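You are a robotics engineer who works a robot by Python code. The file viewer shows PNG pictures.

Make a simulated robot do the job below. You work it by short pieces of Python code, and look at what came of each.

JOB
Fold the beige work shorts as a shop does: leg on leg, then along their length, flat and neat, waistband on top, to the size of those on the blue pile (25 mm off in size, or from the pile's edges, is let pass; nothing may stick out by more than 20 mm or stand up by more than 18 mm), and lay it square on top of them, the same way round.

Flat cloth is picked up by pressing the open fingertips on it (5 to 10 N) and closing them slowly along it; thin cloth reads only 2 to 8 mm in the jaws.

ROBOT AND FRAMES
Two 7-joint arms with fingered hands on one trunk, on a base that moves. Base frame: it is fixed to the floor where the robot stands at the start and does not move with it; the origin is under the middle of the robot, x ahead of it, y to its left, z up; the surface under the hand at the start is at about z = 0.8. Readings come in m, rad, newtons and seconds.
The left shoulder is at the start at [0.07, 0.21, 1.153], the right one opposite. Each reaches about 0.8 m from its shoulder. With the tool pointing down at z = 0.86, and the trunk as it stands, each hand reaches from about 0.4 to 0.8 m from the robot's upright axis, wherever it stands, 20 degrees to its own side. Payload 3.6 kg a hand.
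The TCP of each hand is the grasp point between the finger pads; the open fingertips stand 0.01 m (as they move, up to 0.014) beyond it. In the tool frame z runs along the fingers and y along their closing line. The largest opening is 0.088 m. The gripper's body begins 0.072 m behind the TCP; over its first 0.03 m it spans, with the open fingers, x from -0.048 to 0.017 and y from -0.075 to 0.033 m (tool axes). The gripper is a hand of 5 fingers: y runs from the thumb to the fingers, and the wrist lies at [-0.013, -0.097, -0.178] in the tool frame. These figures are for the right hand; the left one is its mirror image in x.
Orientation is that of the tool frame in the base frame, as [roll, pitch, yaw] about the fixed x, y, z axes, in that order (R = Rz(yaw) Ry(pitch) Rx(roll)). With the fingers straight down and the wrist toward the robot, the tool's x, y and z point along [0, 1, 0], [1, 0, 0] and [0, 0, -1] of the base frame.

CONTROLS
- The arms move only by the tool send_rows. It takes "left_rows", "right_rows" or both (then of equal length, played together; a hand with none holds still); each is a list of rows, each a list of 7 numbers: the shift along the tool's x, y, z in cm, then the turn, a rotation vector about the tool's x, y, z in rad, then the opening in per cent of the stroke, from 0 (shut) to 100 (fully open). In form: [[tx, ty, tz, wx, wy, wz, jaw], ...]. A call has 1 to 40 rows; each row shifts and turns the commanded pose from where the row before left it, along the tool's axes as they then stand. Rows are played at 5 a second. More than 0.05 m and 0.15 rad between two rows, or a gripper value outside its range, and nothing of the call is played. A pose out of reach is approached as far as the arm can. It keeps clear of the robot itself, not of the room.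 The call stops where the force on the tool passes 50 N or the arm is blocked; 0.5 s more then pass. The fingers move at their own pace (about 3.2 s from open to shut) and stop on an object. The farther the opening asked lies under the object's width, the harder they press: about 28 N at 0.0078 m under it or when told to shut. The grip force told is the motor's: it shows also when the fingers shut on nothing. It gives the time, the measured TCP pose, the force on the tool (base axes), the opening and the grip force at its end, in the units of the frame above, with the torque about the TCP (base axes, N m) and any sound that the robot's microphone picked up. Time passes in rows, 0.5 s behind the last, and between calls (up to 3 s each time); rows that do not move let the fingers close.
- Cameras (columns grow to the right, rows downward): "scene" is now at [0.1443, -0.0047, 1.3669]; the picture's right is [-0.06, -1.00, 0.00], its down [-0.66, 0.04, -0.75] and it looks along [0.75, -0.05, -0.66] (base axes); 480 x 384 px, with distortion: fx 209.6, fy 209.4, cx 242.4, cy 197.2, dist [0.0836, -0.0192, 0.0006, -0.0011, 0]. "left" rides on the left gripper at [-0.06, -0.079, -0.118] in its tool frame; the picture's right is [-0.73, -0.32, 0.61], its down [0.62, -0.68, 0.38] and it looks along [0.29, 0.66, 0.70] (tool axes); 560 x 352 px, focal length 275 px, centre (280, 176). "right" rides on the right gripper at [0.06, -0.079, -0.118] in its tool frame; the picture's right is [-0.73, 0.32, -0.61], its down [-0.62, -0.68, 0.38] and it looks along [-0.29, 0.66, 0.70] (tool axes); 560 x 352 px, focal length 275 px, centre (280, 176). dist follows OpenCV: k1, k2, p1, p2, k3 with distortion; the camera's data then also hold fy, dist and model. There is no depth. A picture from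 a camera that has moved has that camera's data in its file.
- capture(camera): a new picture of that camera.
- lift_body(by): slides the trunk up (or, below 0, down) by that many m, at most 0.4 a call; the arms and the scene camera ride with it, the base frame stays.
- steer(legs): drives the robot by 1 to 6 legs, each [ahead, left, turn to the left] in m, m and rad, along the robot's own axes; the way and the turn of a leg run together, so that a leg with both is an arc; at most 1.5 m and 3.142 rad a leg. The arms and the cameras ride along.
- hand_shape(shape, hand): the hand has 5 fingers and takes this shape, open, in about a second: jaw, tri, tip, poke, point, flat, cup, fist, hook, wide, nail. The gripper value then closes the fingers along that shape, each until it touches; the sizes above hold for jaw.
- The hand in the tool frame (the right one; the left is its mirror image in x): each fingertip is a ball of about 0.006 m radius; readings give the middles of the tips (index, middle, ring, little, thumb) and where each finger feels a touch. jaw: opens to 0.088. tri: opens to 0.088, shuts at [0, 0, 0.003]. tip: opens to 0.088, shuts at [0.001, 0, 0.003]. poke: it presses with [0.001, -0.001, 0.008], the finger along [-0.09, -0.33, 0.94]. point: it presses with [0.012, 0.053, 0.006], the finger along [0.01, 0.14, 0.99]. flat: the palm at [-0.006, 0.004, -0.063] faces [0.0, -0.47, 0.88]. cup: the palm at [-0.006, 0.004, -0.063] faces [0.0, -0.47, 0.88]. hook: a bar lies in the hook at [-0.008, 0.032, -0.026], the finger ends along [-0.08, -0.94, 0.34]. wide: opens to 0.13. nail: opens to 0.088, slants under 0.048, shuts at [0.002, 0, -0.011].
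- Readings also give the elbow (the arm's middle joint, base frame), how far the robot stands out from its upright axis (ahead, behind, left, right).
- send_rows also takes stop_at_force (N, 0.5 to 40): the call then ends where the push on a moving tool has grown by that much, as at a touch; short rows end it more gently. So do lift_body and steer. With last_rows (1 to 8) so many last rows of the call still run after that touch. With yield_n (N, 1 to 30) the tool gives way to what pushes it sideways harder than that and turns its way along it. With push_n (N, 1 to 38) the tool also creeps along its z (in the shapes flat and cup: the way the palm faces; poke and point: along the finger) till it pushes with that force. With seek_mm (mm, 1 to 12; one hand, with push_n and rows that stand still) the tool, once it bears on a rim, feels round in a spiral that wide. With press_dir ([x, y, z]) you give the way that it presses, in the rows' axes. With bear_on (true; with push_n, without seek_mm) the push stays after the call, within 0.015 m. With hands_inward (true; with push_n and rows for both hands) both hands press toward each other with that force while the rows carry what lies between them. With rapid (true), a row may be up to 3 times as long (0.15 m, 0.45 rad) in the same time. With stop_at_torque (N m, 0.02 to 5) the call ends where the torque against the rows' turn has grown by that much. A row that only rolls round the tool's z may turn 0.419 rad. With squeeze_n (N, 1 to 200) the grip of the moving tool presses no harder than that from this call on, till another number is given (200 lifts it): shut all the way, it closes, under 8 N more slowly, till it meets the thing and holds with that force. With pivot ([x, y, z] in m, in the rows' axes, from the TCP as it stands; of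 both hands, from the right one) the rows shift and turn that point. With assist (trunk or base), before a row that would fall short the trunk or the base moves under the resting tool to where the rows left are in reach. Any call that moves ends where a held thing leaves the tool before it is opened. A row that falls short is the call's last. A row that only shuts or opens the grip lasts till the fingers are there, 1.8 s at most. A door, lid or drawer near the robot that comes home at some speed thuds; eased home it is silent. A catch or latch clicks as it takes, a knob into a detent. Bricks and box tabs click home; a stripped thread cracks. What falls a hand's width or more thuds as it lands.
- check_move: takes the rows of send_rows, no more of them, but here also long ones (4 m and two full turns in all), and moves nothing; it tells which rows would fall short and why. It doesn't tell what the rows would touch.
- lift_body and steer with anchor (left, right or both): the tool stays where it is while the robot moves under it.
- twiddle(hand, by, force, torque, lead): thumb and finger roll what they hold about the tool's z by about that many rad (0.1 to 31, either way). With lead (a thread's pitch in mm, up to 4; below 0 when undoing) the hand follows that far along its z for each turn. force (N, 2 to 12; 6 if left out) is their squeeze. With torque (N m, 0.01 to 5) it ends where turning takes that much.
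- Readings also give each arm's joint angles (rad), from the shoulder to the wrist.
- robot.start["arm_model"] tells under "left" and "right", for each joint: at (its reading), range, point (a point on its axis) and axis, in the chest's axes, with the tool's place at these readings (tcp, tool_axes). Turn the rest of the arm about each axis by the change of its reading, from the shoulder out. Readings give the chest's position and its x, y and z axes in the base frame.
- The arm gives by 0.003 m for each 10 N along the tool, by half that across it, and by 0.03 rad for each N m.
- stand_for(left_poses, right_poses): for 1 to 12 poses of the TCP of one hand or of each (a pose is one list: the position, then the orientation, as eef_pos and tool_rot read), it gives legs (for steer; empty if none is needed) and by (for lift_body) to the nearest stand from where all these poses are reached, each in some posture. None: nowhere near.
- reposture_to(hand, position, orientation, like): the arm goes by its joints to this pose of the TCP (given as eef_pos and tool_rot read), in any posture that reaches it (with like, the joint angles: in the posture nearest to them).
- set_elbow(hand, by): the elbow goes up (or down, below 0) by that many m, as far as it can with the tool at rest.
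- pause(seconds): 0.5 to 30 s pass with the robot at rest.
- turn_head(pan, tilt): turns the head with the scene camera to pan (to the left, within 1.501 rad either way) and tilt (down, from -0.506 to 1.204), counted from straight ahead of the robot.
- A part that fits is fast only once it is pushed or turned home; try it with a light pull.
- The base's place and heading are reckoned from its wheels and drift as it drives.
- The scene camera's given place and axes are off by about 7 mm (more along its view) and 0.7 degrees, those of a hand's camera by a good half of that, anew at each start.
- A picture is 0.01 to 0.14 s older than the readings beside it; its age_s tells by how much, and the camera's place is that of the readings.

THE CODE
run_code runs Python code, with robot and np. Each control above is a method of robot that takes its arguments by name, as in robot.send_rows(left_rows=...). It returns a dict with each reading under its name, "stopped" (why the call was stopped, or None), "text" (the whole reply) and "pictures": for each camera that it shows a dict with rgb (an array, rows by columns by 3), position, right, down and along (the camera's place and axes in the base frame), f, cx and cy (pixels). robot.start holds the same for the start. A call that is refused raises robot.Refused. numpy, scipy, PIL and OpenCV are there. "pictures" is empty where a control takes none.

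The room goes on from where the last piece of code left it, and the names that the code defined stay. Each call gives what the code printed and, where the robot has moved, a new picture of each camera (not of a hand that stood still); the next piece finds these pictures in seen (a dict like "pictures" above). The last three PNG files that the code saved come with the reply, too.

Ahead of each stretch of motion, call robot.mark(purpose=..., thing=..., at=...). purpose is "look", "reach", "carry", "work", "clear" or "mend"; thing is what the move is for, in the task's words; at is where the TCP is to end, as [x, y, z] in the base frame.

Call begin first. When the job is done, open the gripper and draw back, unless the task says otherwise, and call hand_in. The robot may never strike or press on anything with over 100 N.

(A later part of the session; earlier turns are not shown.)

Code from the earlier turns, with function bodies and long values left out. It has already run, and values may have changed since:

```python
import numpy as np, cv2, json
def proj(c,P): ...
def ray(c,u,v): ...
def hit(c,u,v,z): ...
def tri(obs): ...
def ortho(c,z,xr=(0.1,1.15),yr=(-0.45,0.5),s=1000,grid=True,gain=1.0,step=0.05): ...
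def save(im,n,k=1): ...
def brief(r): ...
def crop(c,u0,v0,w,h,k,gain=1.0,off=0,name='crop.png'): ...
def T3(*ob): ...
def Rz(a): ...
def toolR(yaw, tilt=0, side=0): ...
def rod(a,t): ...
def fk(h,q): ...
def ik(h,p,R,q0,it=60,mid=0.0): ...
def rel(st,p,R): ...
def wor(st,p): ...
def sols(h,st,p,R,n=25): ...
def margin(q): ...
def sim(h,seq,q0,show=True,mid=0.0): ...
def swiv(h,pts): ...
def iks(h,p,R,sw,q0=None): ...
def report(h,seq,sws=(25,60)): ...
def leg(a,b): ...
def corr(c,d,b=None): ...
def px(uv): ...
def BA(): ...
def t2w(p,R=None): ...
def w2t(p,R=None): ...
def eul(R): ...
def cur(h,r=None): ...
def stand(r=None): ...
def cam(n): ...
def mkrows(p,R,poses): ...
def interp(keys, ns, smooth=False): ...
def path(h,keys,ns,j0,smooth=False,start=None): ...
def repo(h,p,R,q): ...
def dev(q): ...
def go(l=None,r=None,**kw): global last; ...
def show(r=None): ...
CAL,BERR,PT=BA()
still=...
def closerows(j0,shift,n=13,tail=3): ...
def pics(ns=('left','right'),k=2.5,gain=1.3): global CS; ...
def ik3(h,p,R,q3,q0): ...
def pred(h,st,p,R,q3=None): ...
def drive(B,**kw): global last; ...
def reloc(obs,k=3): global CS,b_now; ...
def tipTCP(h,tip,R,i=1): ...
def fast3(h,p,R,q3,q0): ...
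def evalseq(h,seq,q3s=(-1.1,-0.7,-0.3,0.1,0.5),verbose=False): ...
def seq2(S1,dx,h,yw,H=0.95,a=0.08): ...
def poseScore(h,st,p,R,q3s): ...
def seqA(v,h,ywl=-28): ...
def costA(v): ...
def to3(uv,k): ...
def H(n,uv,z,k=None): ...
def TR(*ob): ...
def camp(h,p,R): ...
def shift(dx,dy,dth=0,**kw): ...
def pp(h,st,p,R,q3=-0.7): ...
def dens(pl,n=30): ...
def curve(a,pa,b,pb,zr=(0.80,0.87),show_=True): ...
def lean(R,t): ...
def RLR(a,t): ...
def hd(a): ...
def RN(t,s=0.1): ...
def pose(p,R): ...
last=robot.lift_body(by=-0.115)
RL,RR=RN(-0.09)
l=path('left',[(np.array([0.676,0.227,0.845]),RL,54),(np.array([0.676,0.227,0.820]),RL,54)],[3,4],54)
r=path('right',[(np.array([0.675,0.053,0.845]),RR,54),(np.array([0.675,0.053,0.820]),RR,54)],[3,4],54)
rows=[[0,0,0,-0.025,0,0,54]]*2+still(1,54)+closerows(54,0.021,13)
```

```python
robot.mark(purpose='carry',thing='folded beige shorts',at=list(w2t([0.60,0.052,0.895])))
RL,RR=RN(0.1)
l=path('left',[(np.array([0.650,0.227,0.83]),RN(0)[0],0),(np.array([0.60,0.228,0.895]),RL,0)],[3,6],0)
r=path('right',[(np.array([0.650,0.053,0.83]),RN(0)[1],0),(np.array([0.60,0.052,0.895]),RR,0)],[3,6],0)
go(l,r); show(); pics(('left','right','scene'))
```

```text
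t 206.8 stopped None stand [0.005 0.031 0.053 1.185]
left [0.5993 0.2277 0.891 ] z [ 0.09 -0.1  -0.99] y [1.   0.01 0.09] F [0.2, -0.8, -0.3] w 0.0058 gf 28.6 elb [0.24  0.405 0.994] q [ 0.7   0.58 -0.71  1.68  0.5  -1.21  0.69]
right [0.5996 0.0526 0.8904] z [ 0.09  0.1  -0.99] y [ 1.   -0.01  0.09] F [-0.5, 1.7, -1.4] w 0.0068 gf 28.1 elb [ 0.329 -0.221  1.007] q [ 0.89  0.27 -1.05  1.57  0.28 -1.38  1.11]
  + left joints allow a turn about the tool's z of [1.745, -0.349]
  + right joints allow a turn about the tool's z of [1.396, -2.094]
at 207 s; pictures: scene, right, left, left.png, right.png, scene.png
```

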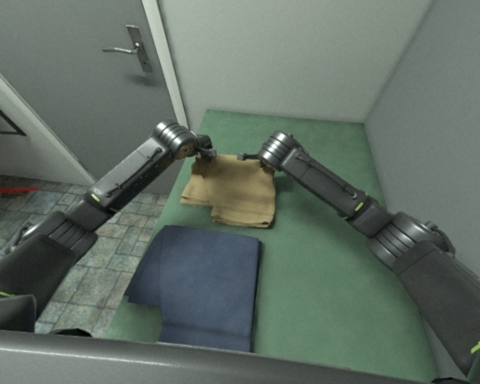

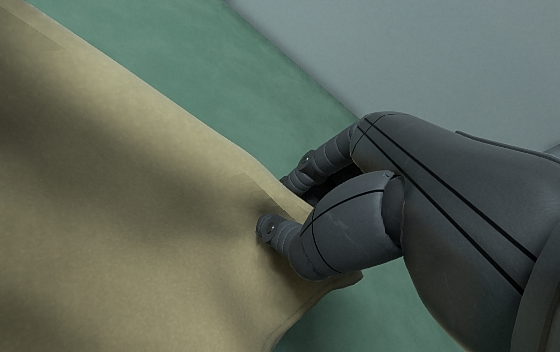

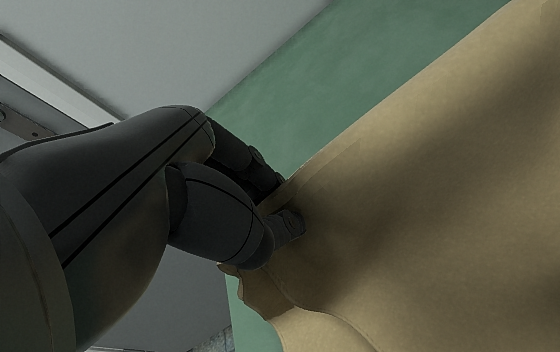

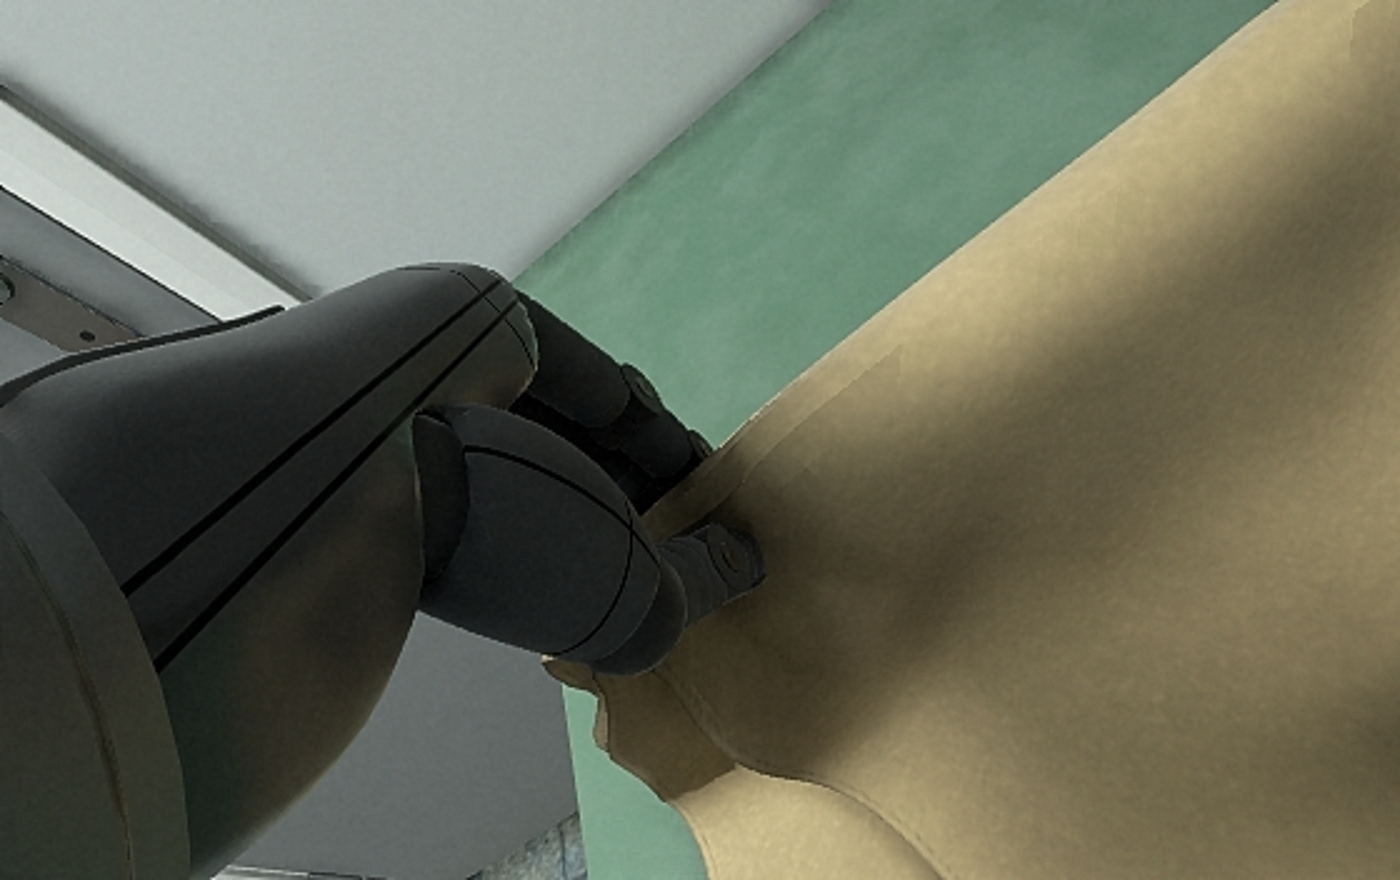

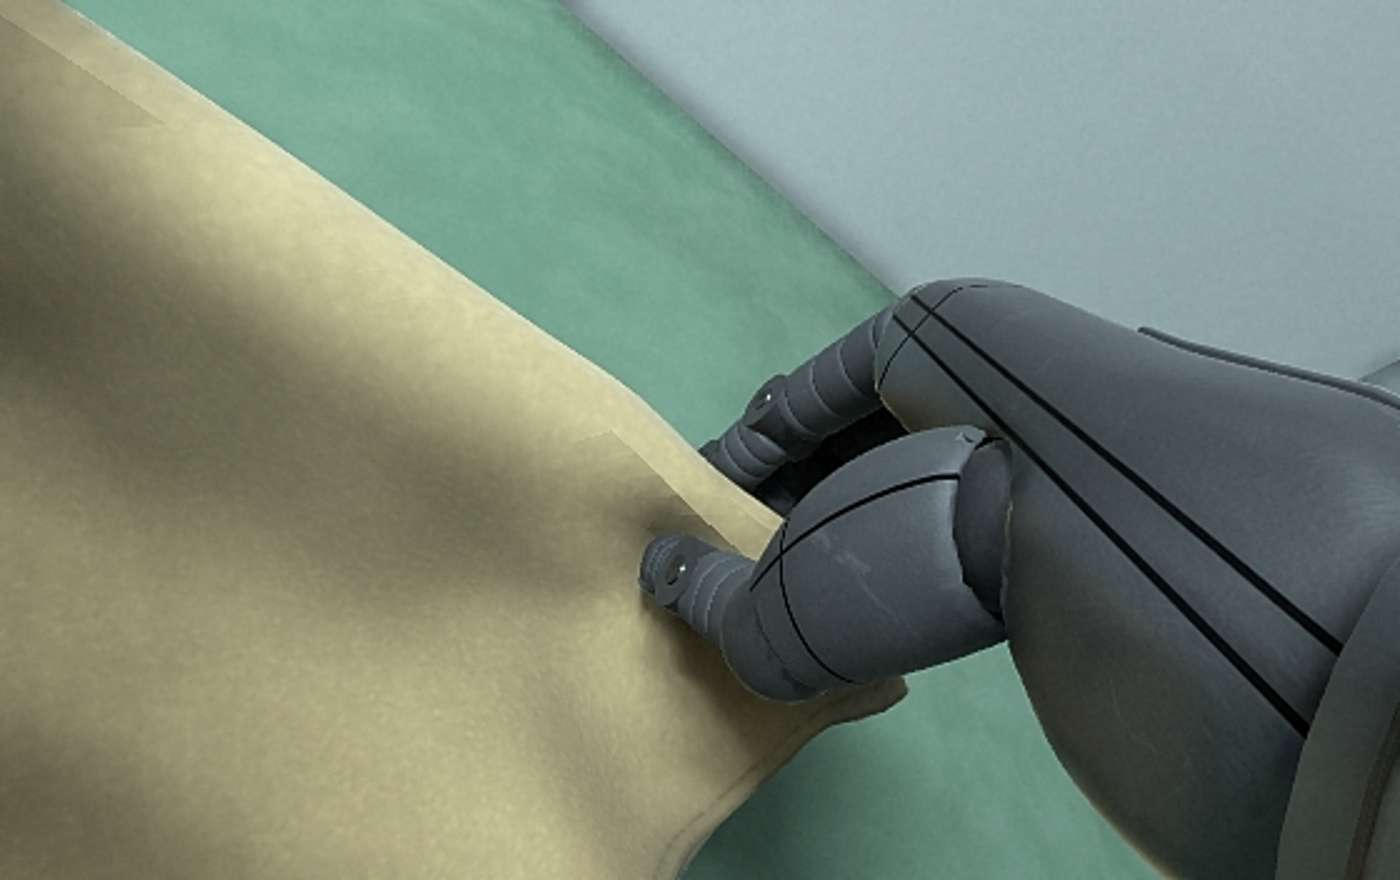

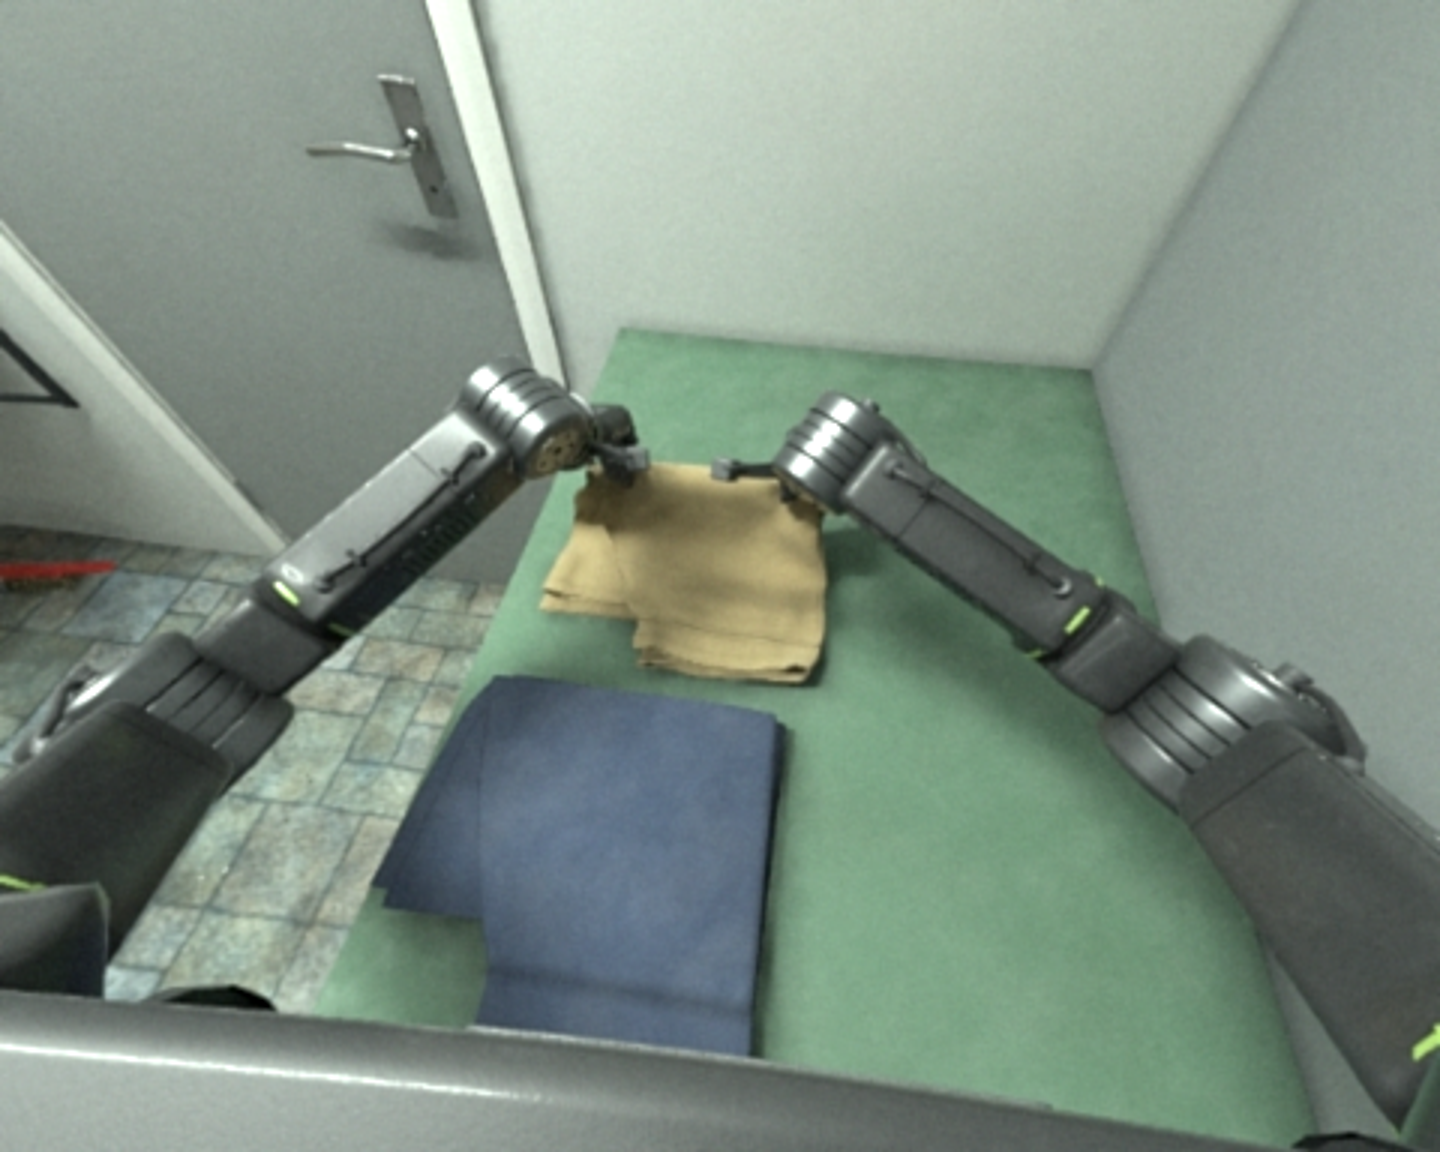

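```python
robot.mark(purpose='carry',thing='folded beige shorts',at=list(w2t([0.60,0.052,1.10])))
last=robot.lift_body(by=0.205); show(); pics(('left','right','scene'))
st=stand()
for q3 in (-1.05,-1.2,-0.8):
    for x,t in ((0.56,0.3),(0.50,0.42),(0.45,0.45)): pred('right',st,np.array([x,0.052,1.10]),RN(t)[1],q3)
for x,t in ((0.56,0.3),(0.50,0.42),(0.45,0.45)): pred('left',st,np.array([x,0.228,1.10]),RN(t)[0])
```

```text
t 209.8 stopped None stand [0.005 0.032 0.053 1.389]
left [0.5991 0.2284 1.0945] z [ 0.09 -0.1  -0.99] y [1.   0.01 0.09] F [0.0, -1.5, -0.8] w 0.0058 gf 28.2 elb [0.24  0.407 1.199] q [ 0.7   0.58 -0.72  1.69  0.5  -1.2   0.69]
right [0.5997 0.0527 1.0941] z [ 0.09  0.1  -0.99] y [ 1.   -0.01  0.09] F [-0.4, 1.0, -2.5] w 0.0067 gf 28.3 elb [ 0.329 -0.221  1.212] q [ 0.9   0.27 -1.06  1.57  0.28 -1.38  1.12]
r [0.56  0.052 1.1  ] e 0.000 q [ 0.67  0.28 -1.    1.81 -0.07 -1.41  1.14] elb [ 0.286 -0.227  1.164] wr [0.415 0.025 1.239] wr rel [ 0.41 -0.03 -0.15]
r [0.5   0.052 1.1  ] e 0.000 q [ 0.35  0.21 -0.89  2.02 -0.43 -1.41  1.01] elb [ 0.208 -0.21   1.11 ] wr [0.339 0.027 1.221] wr rel [ 0.33 -0.02 -0.17]
r [0.45  0.052 1.1  ] e 0.000 q [ 0.17  0.17 -0.89  2.15 -0.6  -1.41  0.95] elb [ 0.154 -0.202  1.091] wr [0.285 0.028 1.216] wr rel [ 0.28 -0.02 -0.17]
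r [0.56  0.052 1.1  ] e 0.001 q [ 0.89  0.38 -1.26  1.81  0.07 -1.41  1.39] elb [ 0.323 -0.251  1.212] wr [0.415 0.025 1.239] wr rel [ 0.41 -0.03 -0.15]
r [0.5   0.052 1.1  ] e 0.000 q [ 0.35  0.21 -0.89  2.02 -0.43 -1.41  1.02] elb [ 0.208 -0.21   1.11 ] wr [0.339 0.027 1.221] wr rel [ 0.33 -0.02 -0.17]
r [0.45  0.052 1.1  ] e 0.000 q [ 0.17  0.17 -0.89  2.15 -0.6  -1.41  0.95] elb [ 0.154 -0.202  1.091] wr [0.285 0.028 1.216] wr rel [ 0.28 -0.02 -0.17]
r [0.56  0.052 1.1  ] e 0.000 q [ 0.52  0.16 -0.8   1.81 -0.19 -1.38  0.94] elb [ 0.254 -0.195  1.134] wr [0.415 0.025 1.239] wr rel [ 0.41 -0.03 -0.15]
r [0.5   0.052 1.1  ] e 0.000 q [ 0.27  0.13 -0.8   2.02 -0.48 -1.36  0.91] elb [ 0.185 -0.19   1.099] wr [0.339 0.027 1.221] wr rel [ 0.33 -0.02 -0.17]
r [0.45  0.052 1.1  ] e 0.000 q [ 0.06  0.08 -0.8   2.15 -0.65 -1.33  0.84] elb [ 0.124 -0.178  1.084] wr [0.285 0.028 1.216] wr rel [ 0.28 -0.02 -0.17]
l [0.56  0.228 1.1  ] e 0.000 q [ 0.52  0.71 -0.72  1.95  0.26 -1.08  0.9 ] elb [0.191 0.436 1.187] wr [0.415 0.255 1.239] wr rel [ 0.42  0.2  -0.15]
l [0.5   0.228 1.1  ] e 0.000 q [ 0.31  0.83 -0.72  2.19  0.   -1.05  1.1 ] elb [0.138 0.463 1.187] wr [0.339 0.253 1.221] wr rel [ 0.35  0.2  -0.17]
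l [0.45  0.228 1.1  ] e 0.000 q [ 0.17  0.92 -0.72  2.35 -0.14 -1.08  1.22] elb [0.103 0.481 1.196] wr [0.285 0.252 1.216] wr rel [ 0.29  0.21 -0.17]
at 210 s; pictures: scene, right, left, left.png, right.png, scene.png
```

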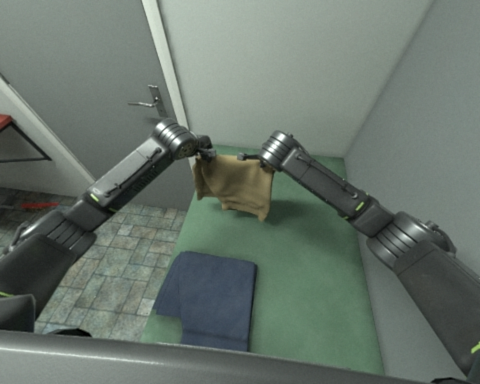

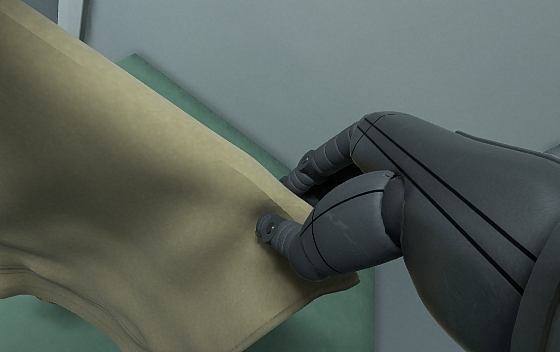

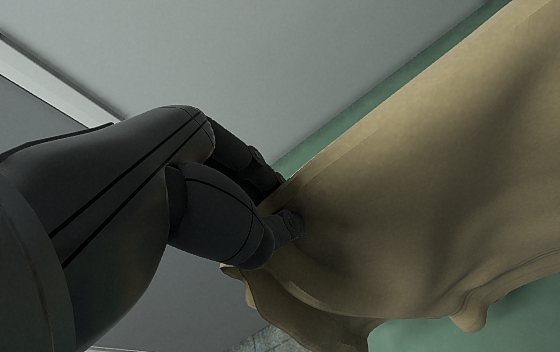

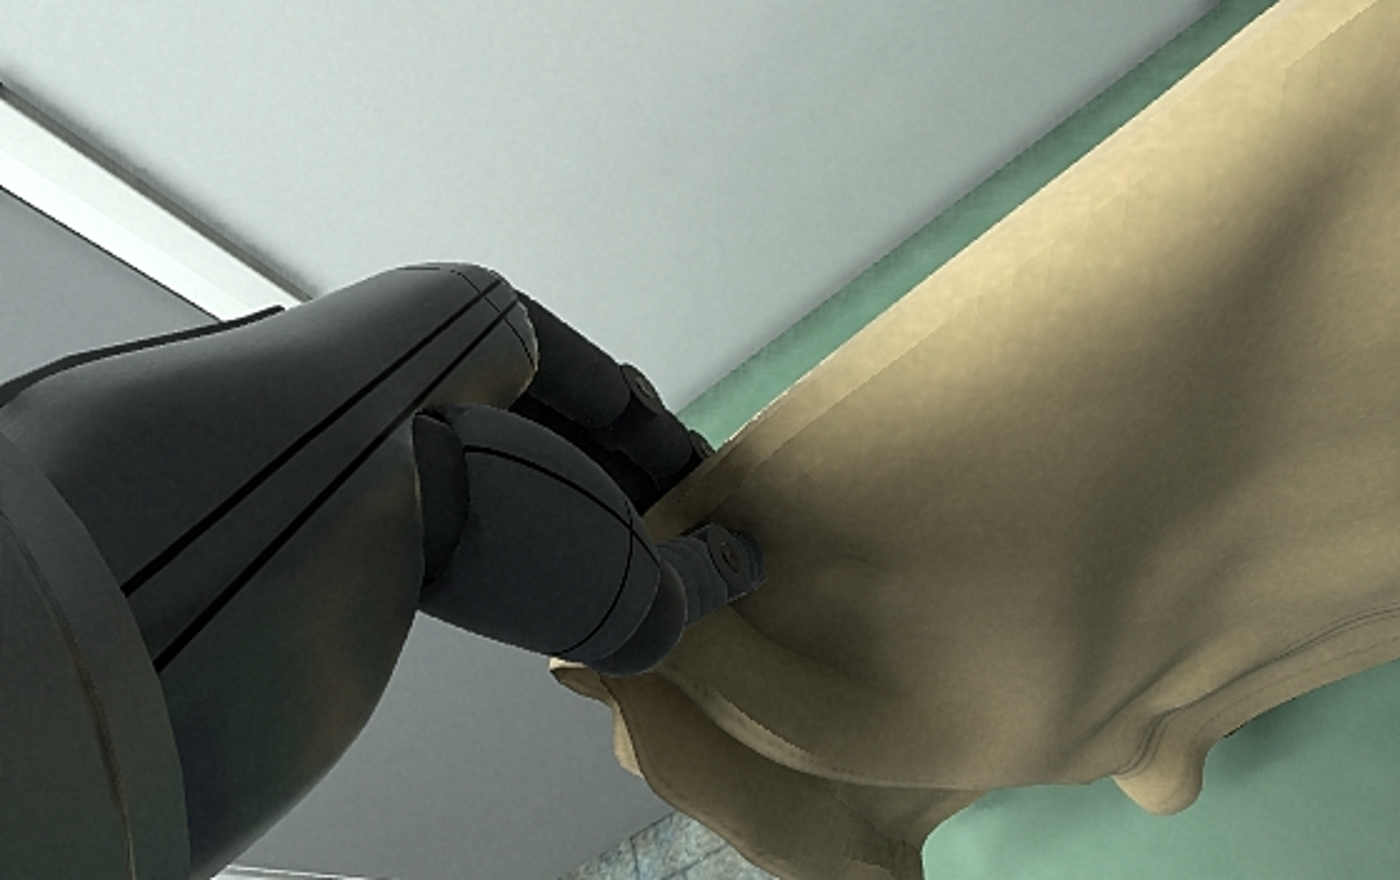

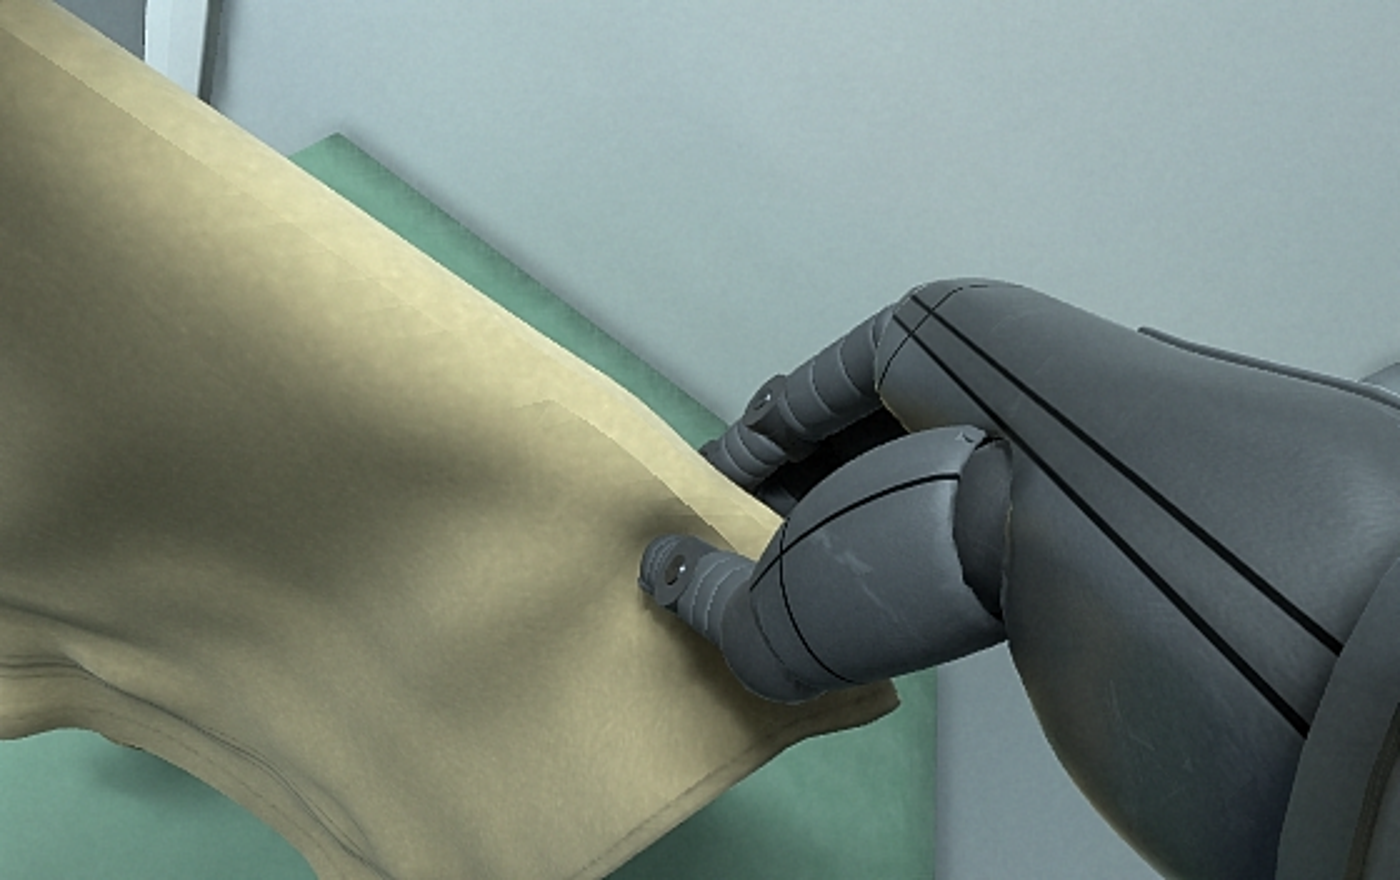

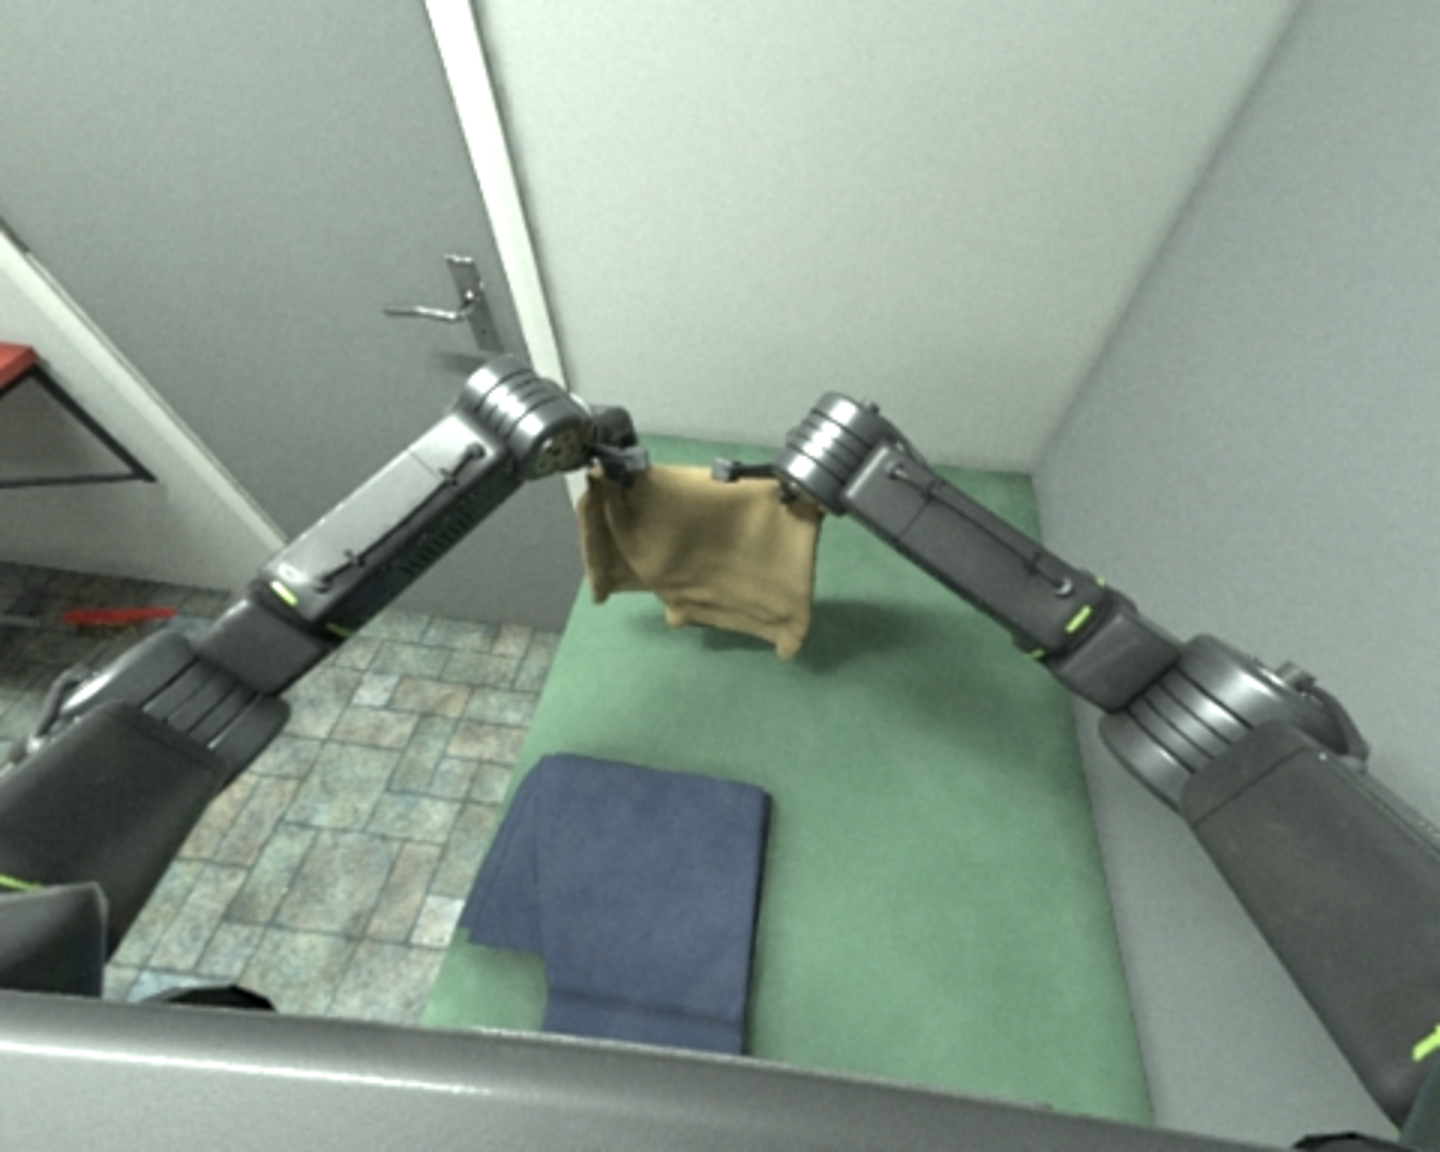

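```python
print('wb left corner',TR(('left',(1170,812)),('scene',(677,627))))
for z in (0.83,0.85,0.87): print(z,np.round(H('scene',(787,658),z),3),np.round(H('scene',(600,603),z+0.06),3))
K=[(0.57,1.104,0.33),(0.51,1.11,0.48),(0.45,1.11,0.55)]
l=path('left',[(np.array([x,0.2275,z]),RN(t)[0],0) for x,z,t in K],[4,4,4],0,smooth=True)
r=path('right',[(np.array([x,0.0525,z]),RN(t)[1],0) for x,z,t in K],[4,4,4],0,smooth=True)
print(robot.check_move(left_rows=l,right_rows=r)['text'][:300])
for t in (0.1,0.55): print(camp('left',np.array([0.45,0.2275,1.11]),RN(t)[0]),camp('right',np.array([0.45,0.0525,1.11]),RN(t)[1]))
```

```text
wb left corner (array([0.5572, 0.1794, 0.8734]), [array([ 2. , -2.8]), array([-0.8,  0.2])])
0.83 [0.56  0.027 0.83 ] [0.569 0.281 0.89 ]
0.85 [0.548 0.028 0.85 ] [0.557 0.274 0.91 ]
0.87 [0.537 0.028 0.87 ] [0.544 0.267 0.93 ]
every row is in reach
left fingertips at the last pose, as now bent (base frame): [[0.452, 0.208, 1.114], [0.45, 0.221, 1.113], [0.445, 0.236, 1.11], [0.44, 0.25, 1.118], [0.437, 0.209, 1.11]]
right fingertips at the last pose, as now bent (base frame): [[0.448, 0.043, 1.116], [0.445, 0.029, 1.114],
[0.3596 0.1787 1.225 ] [0.3596 0.1013 1.225 ]
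[0.321  0.1737 1.175 ] [0.321  0.1063 1.175 ]
at 212 s; pictures: scene
```

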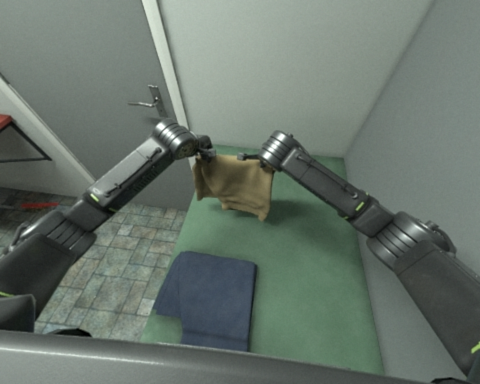

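```python
robot.mark(purpose='carry',thing='folded beige shorts',at=list(w2t([0.09,0.083,1.11])))
go(l,r); show()
shift(-0.36,0.031); show(); print(last['text'][:300]); pics(('left','right','scene'))
```

```text
t 214.8 stopped None stand [0.003 0.032 0.053 1.39 ]
left [0.451  0.2274 1.111 ] z [ 0.52 -0.09 -0.85] y [0.85 0.05 0.52] F [-0.1, -0.6, 0.6] w 0.0056 gf 27.7 elb [0.074 0.459 1.17 ] q [ 0.01  0.82 -0.58  2.37 -0.27 -1.01  1.14]
right [0.45   0.0528 1.1114] z [ 0.52  0.08 -0.85] y [ 0.85 -0.05  0.52] F [-0.5, 2.1, -1.3] w 0.0067 gf 28.3 elb [ 0.144 -0.203  1.09 ] q [ 0.14  0.18 -0.91  2.17 -0.72 -1.35  0.98]
  + left joints allow a turn about the tool's z of [1.047, -0.873]
  + right joints allow a turn about the tool's z of [0.349, -5.061]
[-0.3578639469886947, 0.04994392301043925, 0.0]
t 218.0 stopped None stand [-0.346  0.06   0.065  1.39 ]
left [0.0991 0.2608 1.1109] z [ 0.53 -0.08 -0.85] y [0.85 0.07 0.52] F [-0.7, 0.1, 0.6] w 0.0056 gf 27.7 elb [-0.281  0.489  1.17 ] q [ 0.01  0.82 -0.58  2.37 -0.27 -1.01  1.14]
right [0.1005 0.0865 1.1111] z [ 0.52  0.09 -0.85] y [ 0.85 -0.04  0.52] F [-1.2, 1.4, -1.6] w 0.0067 gf 28.4 elb [-0.203 -0.173  1.09 ] q [ 0.14  0.18 -0.92  2.17 -0.72 -1.35  0.98]
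time: 218.0
left_eef_pos: [0.0894, 0.2567, 1.1109]
left_tool_rot: [2.59, 0.104, 1.556]
left_ft_force: [-0.7, 0.1, 0.6]
left_wrist_torque: [-0.03, 0.14, -0.15]
left_gripper_width: 0.0056
left_finger_force: 27.7
left_shape: jaw
left_fingertips: [[-0.0047, 0.0134, 0.0037], [0.0078, 0.01, 0.0032], [0.02
at 218 s; pictures: scene, right, left, left.png, right.png, scene.png
```

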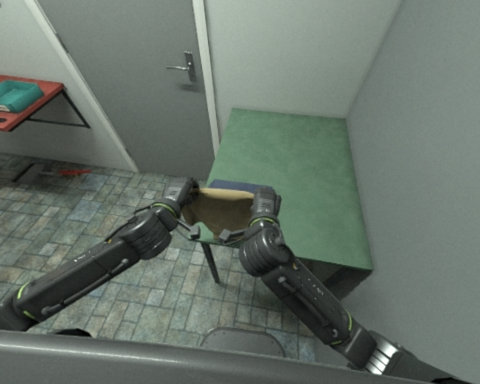

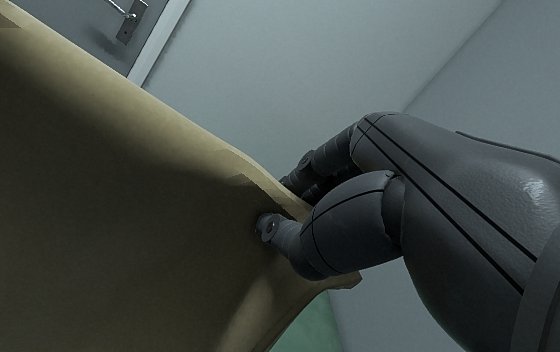

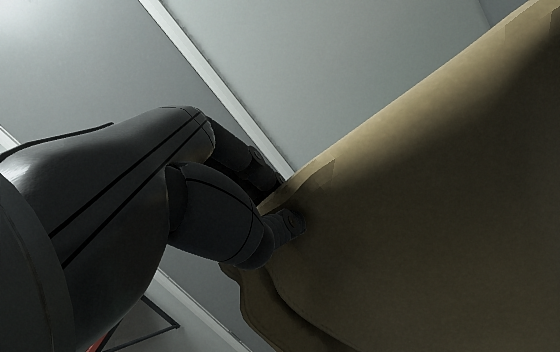

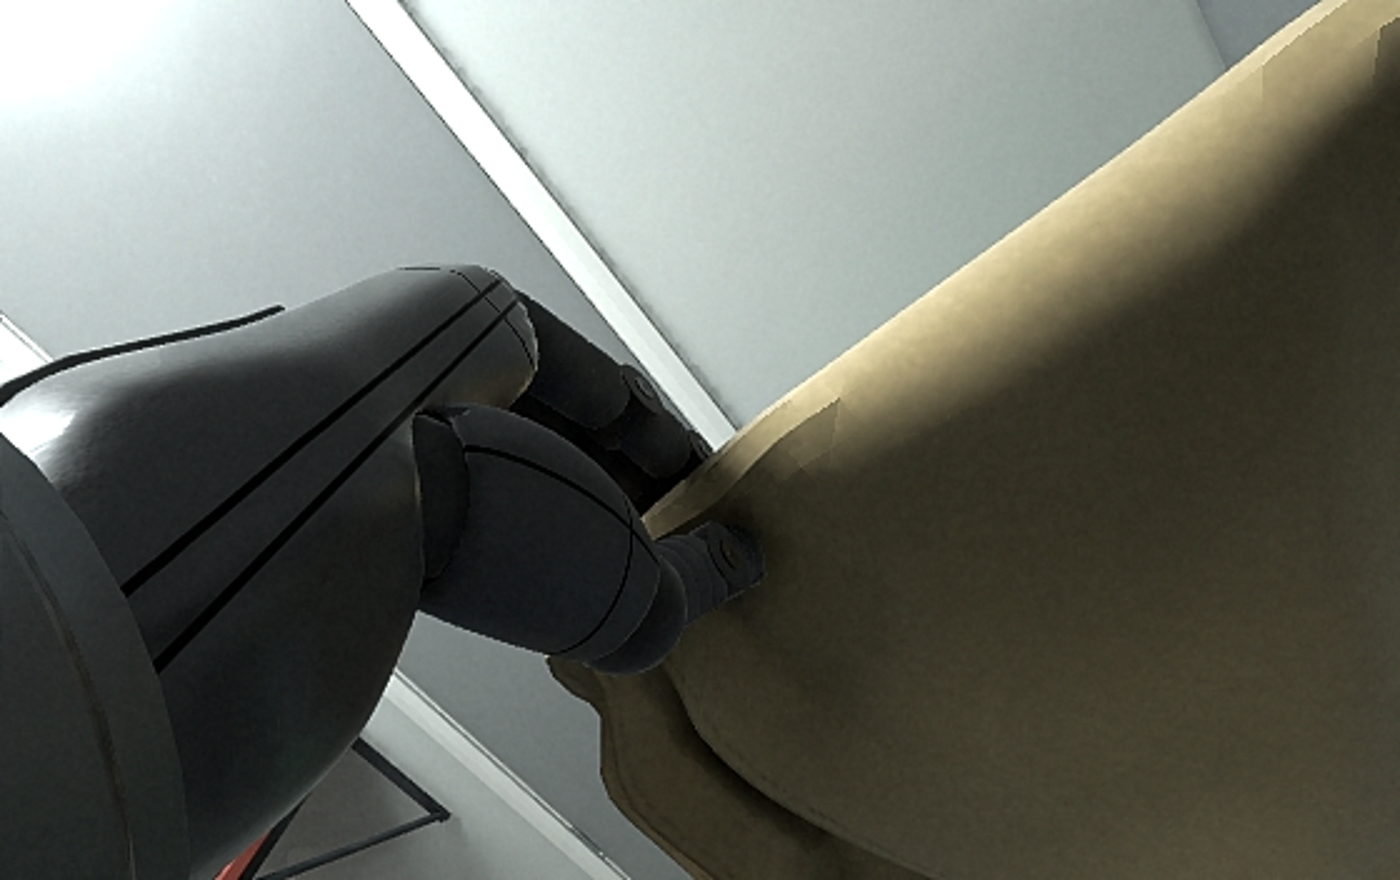

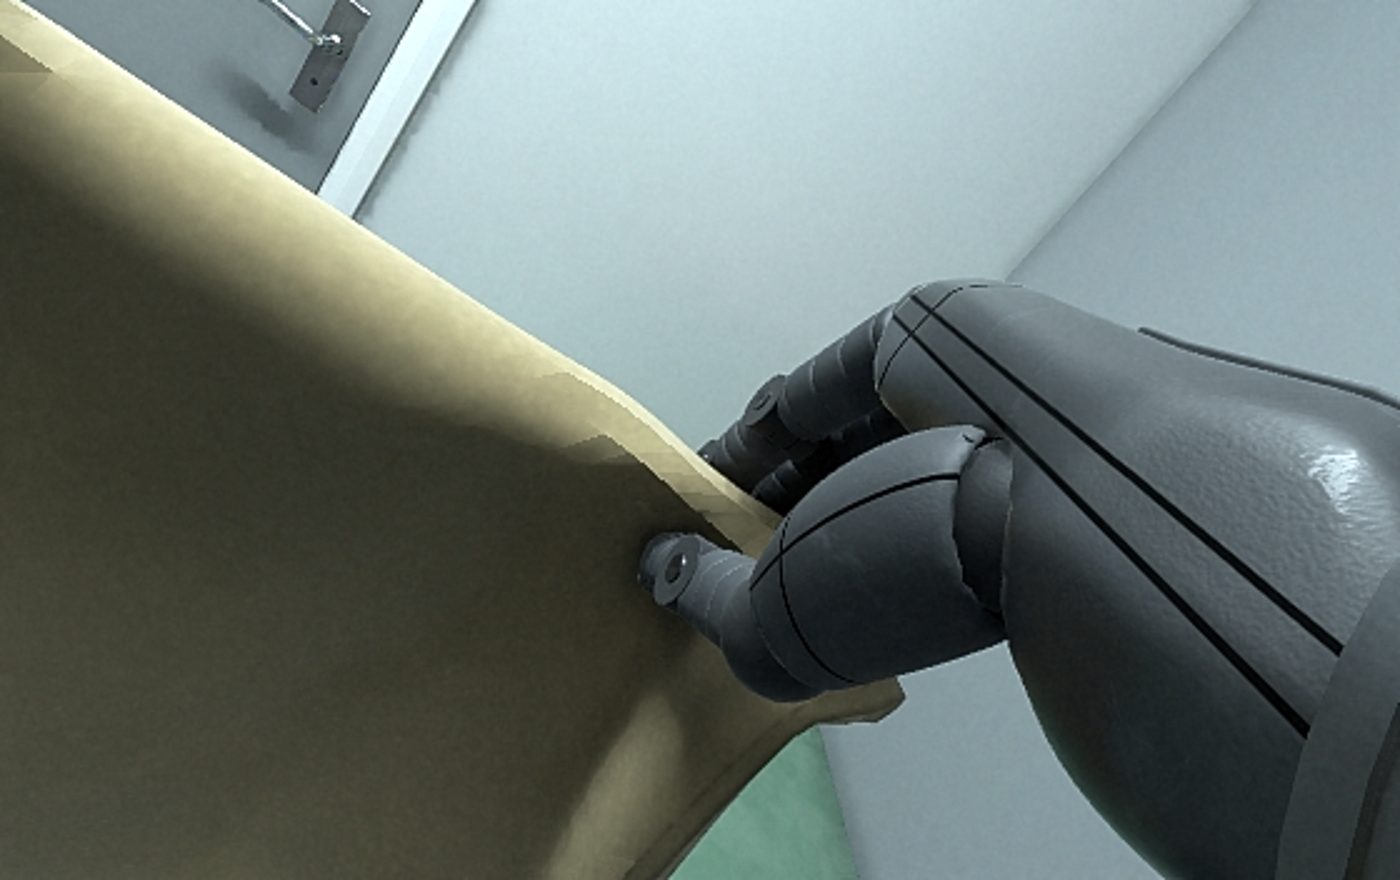

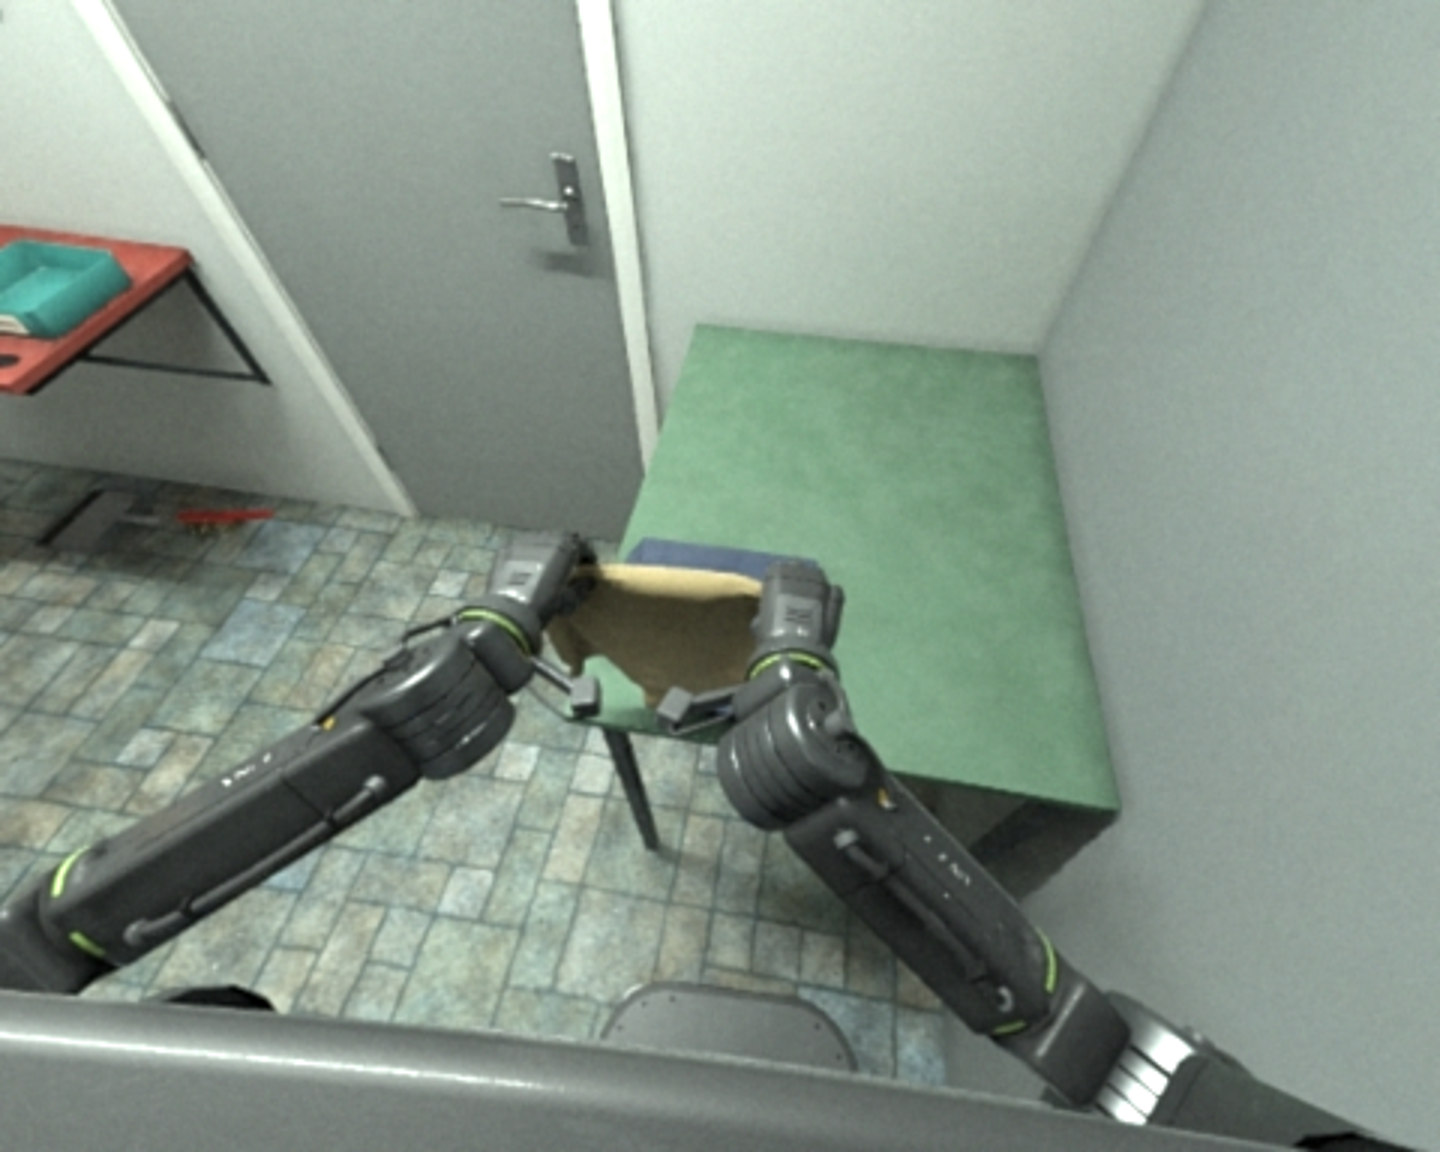

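```python
for n,p in PT.items(): print(n,np.round(p,3),np.round((proj(CS['scene'],p)+.5)*3-.5))
rgb=CS['scene']['rgb']
def crop(u,v,w=20,k=10):
    return cv2.resize(np.ascontiguousarray(rgb[v-w:v+w,u-w:u+w]),None,fx=k,fy=k,interpolation=cv2.INTER_CUBIC)
C=[(232,108),(345,118),(373,269),(190,238),(214,180),(272,187)]
im=np.vstack([np.hstack([crop(*c) for c in C[:3]]),np.hstack([crop(*c) for c in C[3:]])]); save(im,'crop.png')
```

```text
crotch [ 0.667 -0.001  0.805] [850. 450.]
T [ 0.893 -0.001  0.808] [857. 371.]
wl [0.955 0.188 0.82 ] [767. 337.]
wr [ 0.957 -0.196  0.812] [959. 358.]
hLi [0.48  0.035 0.806] [821. 525.]
hRi [ 0.48  -0.036  0.805] [865. 531.]
hLo [0.48  0.311 0.811] [655. 501.]
hRo [ 0.481 -0.316  0.809] [1049.  551.]
tFR [ 1.    -0.349  0.801] [1035.  357.]
tFL [1.001 0.345 0.801] [696. 325.]
tNL [0.088 0.344 0.801] [562. 718.]
tNR [ 0.087 -0.347  0.802] [1119.  813.]
pFR [0.379 0.037 0.83 ] [817. 564.]
pFL [0.379 0.307 0.829] [642. 541.]
pNR [0.116 0.03  0.827] [804. 727.]
pNL [0.114 0.217 0.826] [660. 706.]
pH1 [0.197 0.335 0.823] [591. 640.]
at 218 s; pictures: crop.png
```

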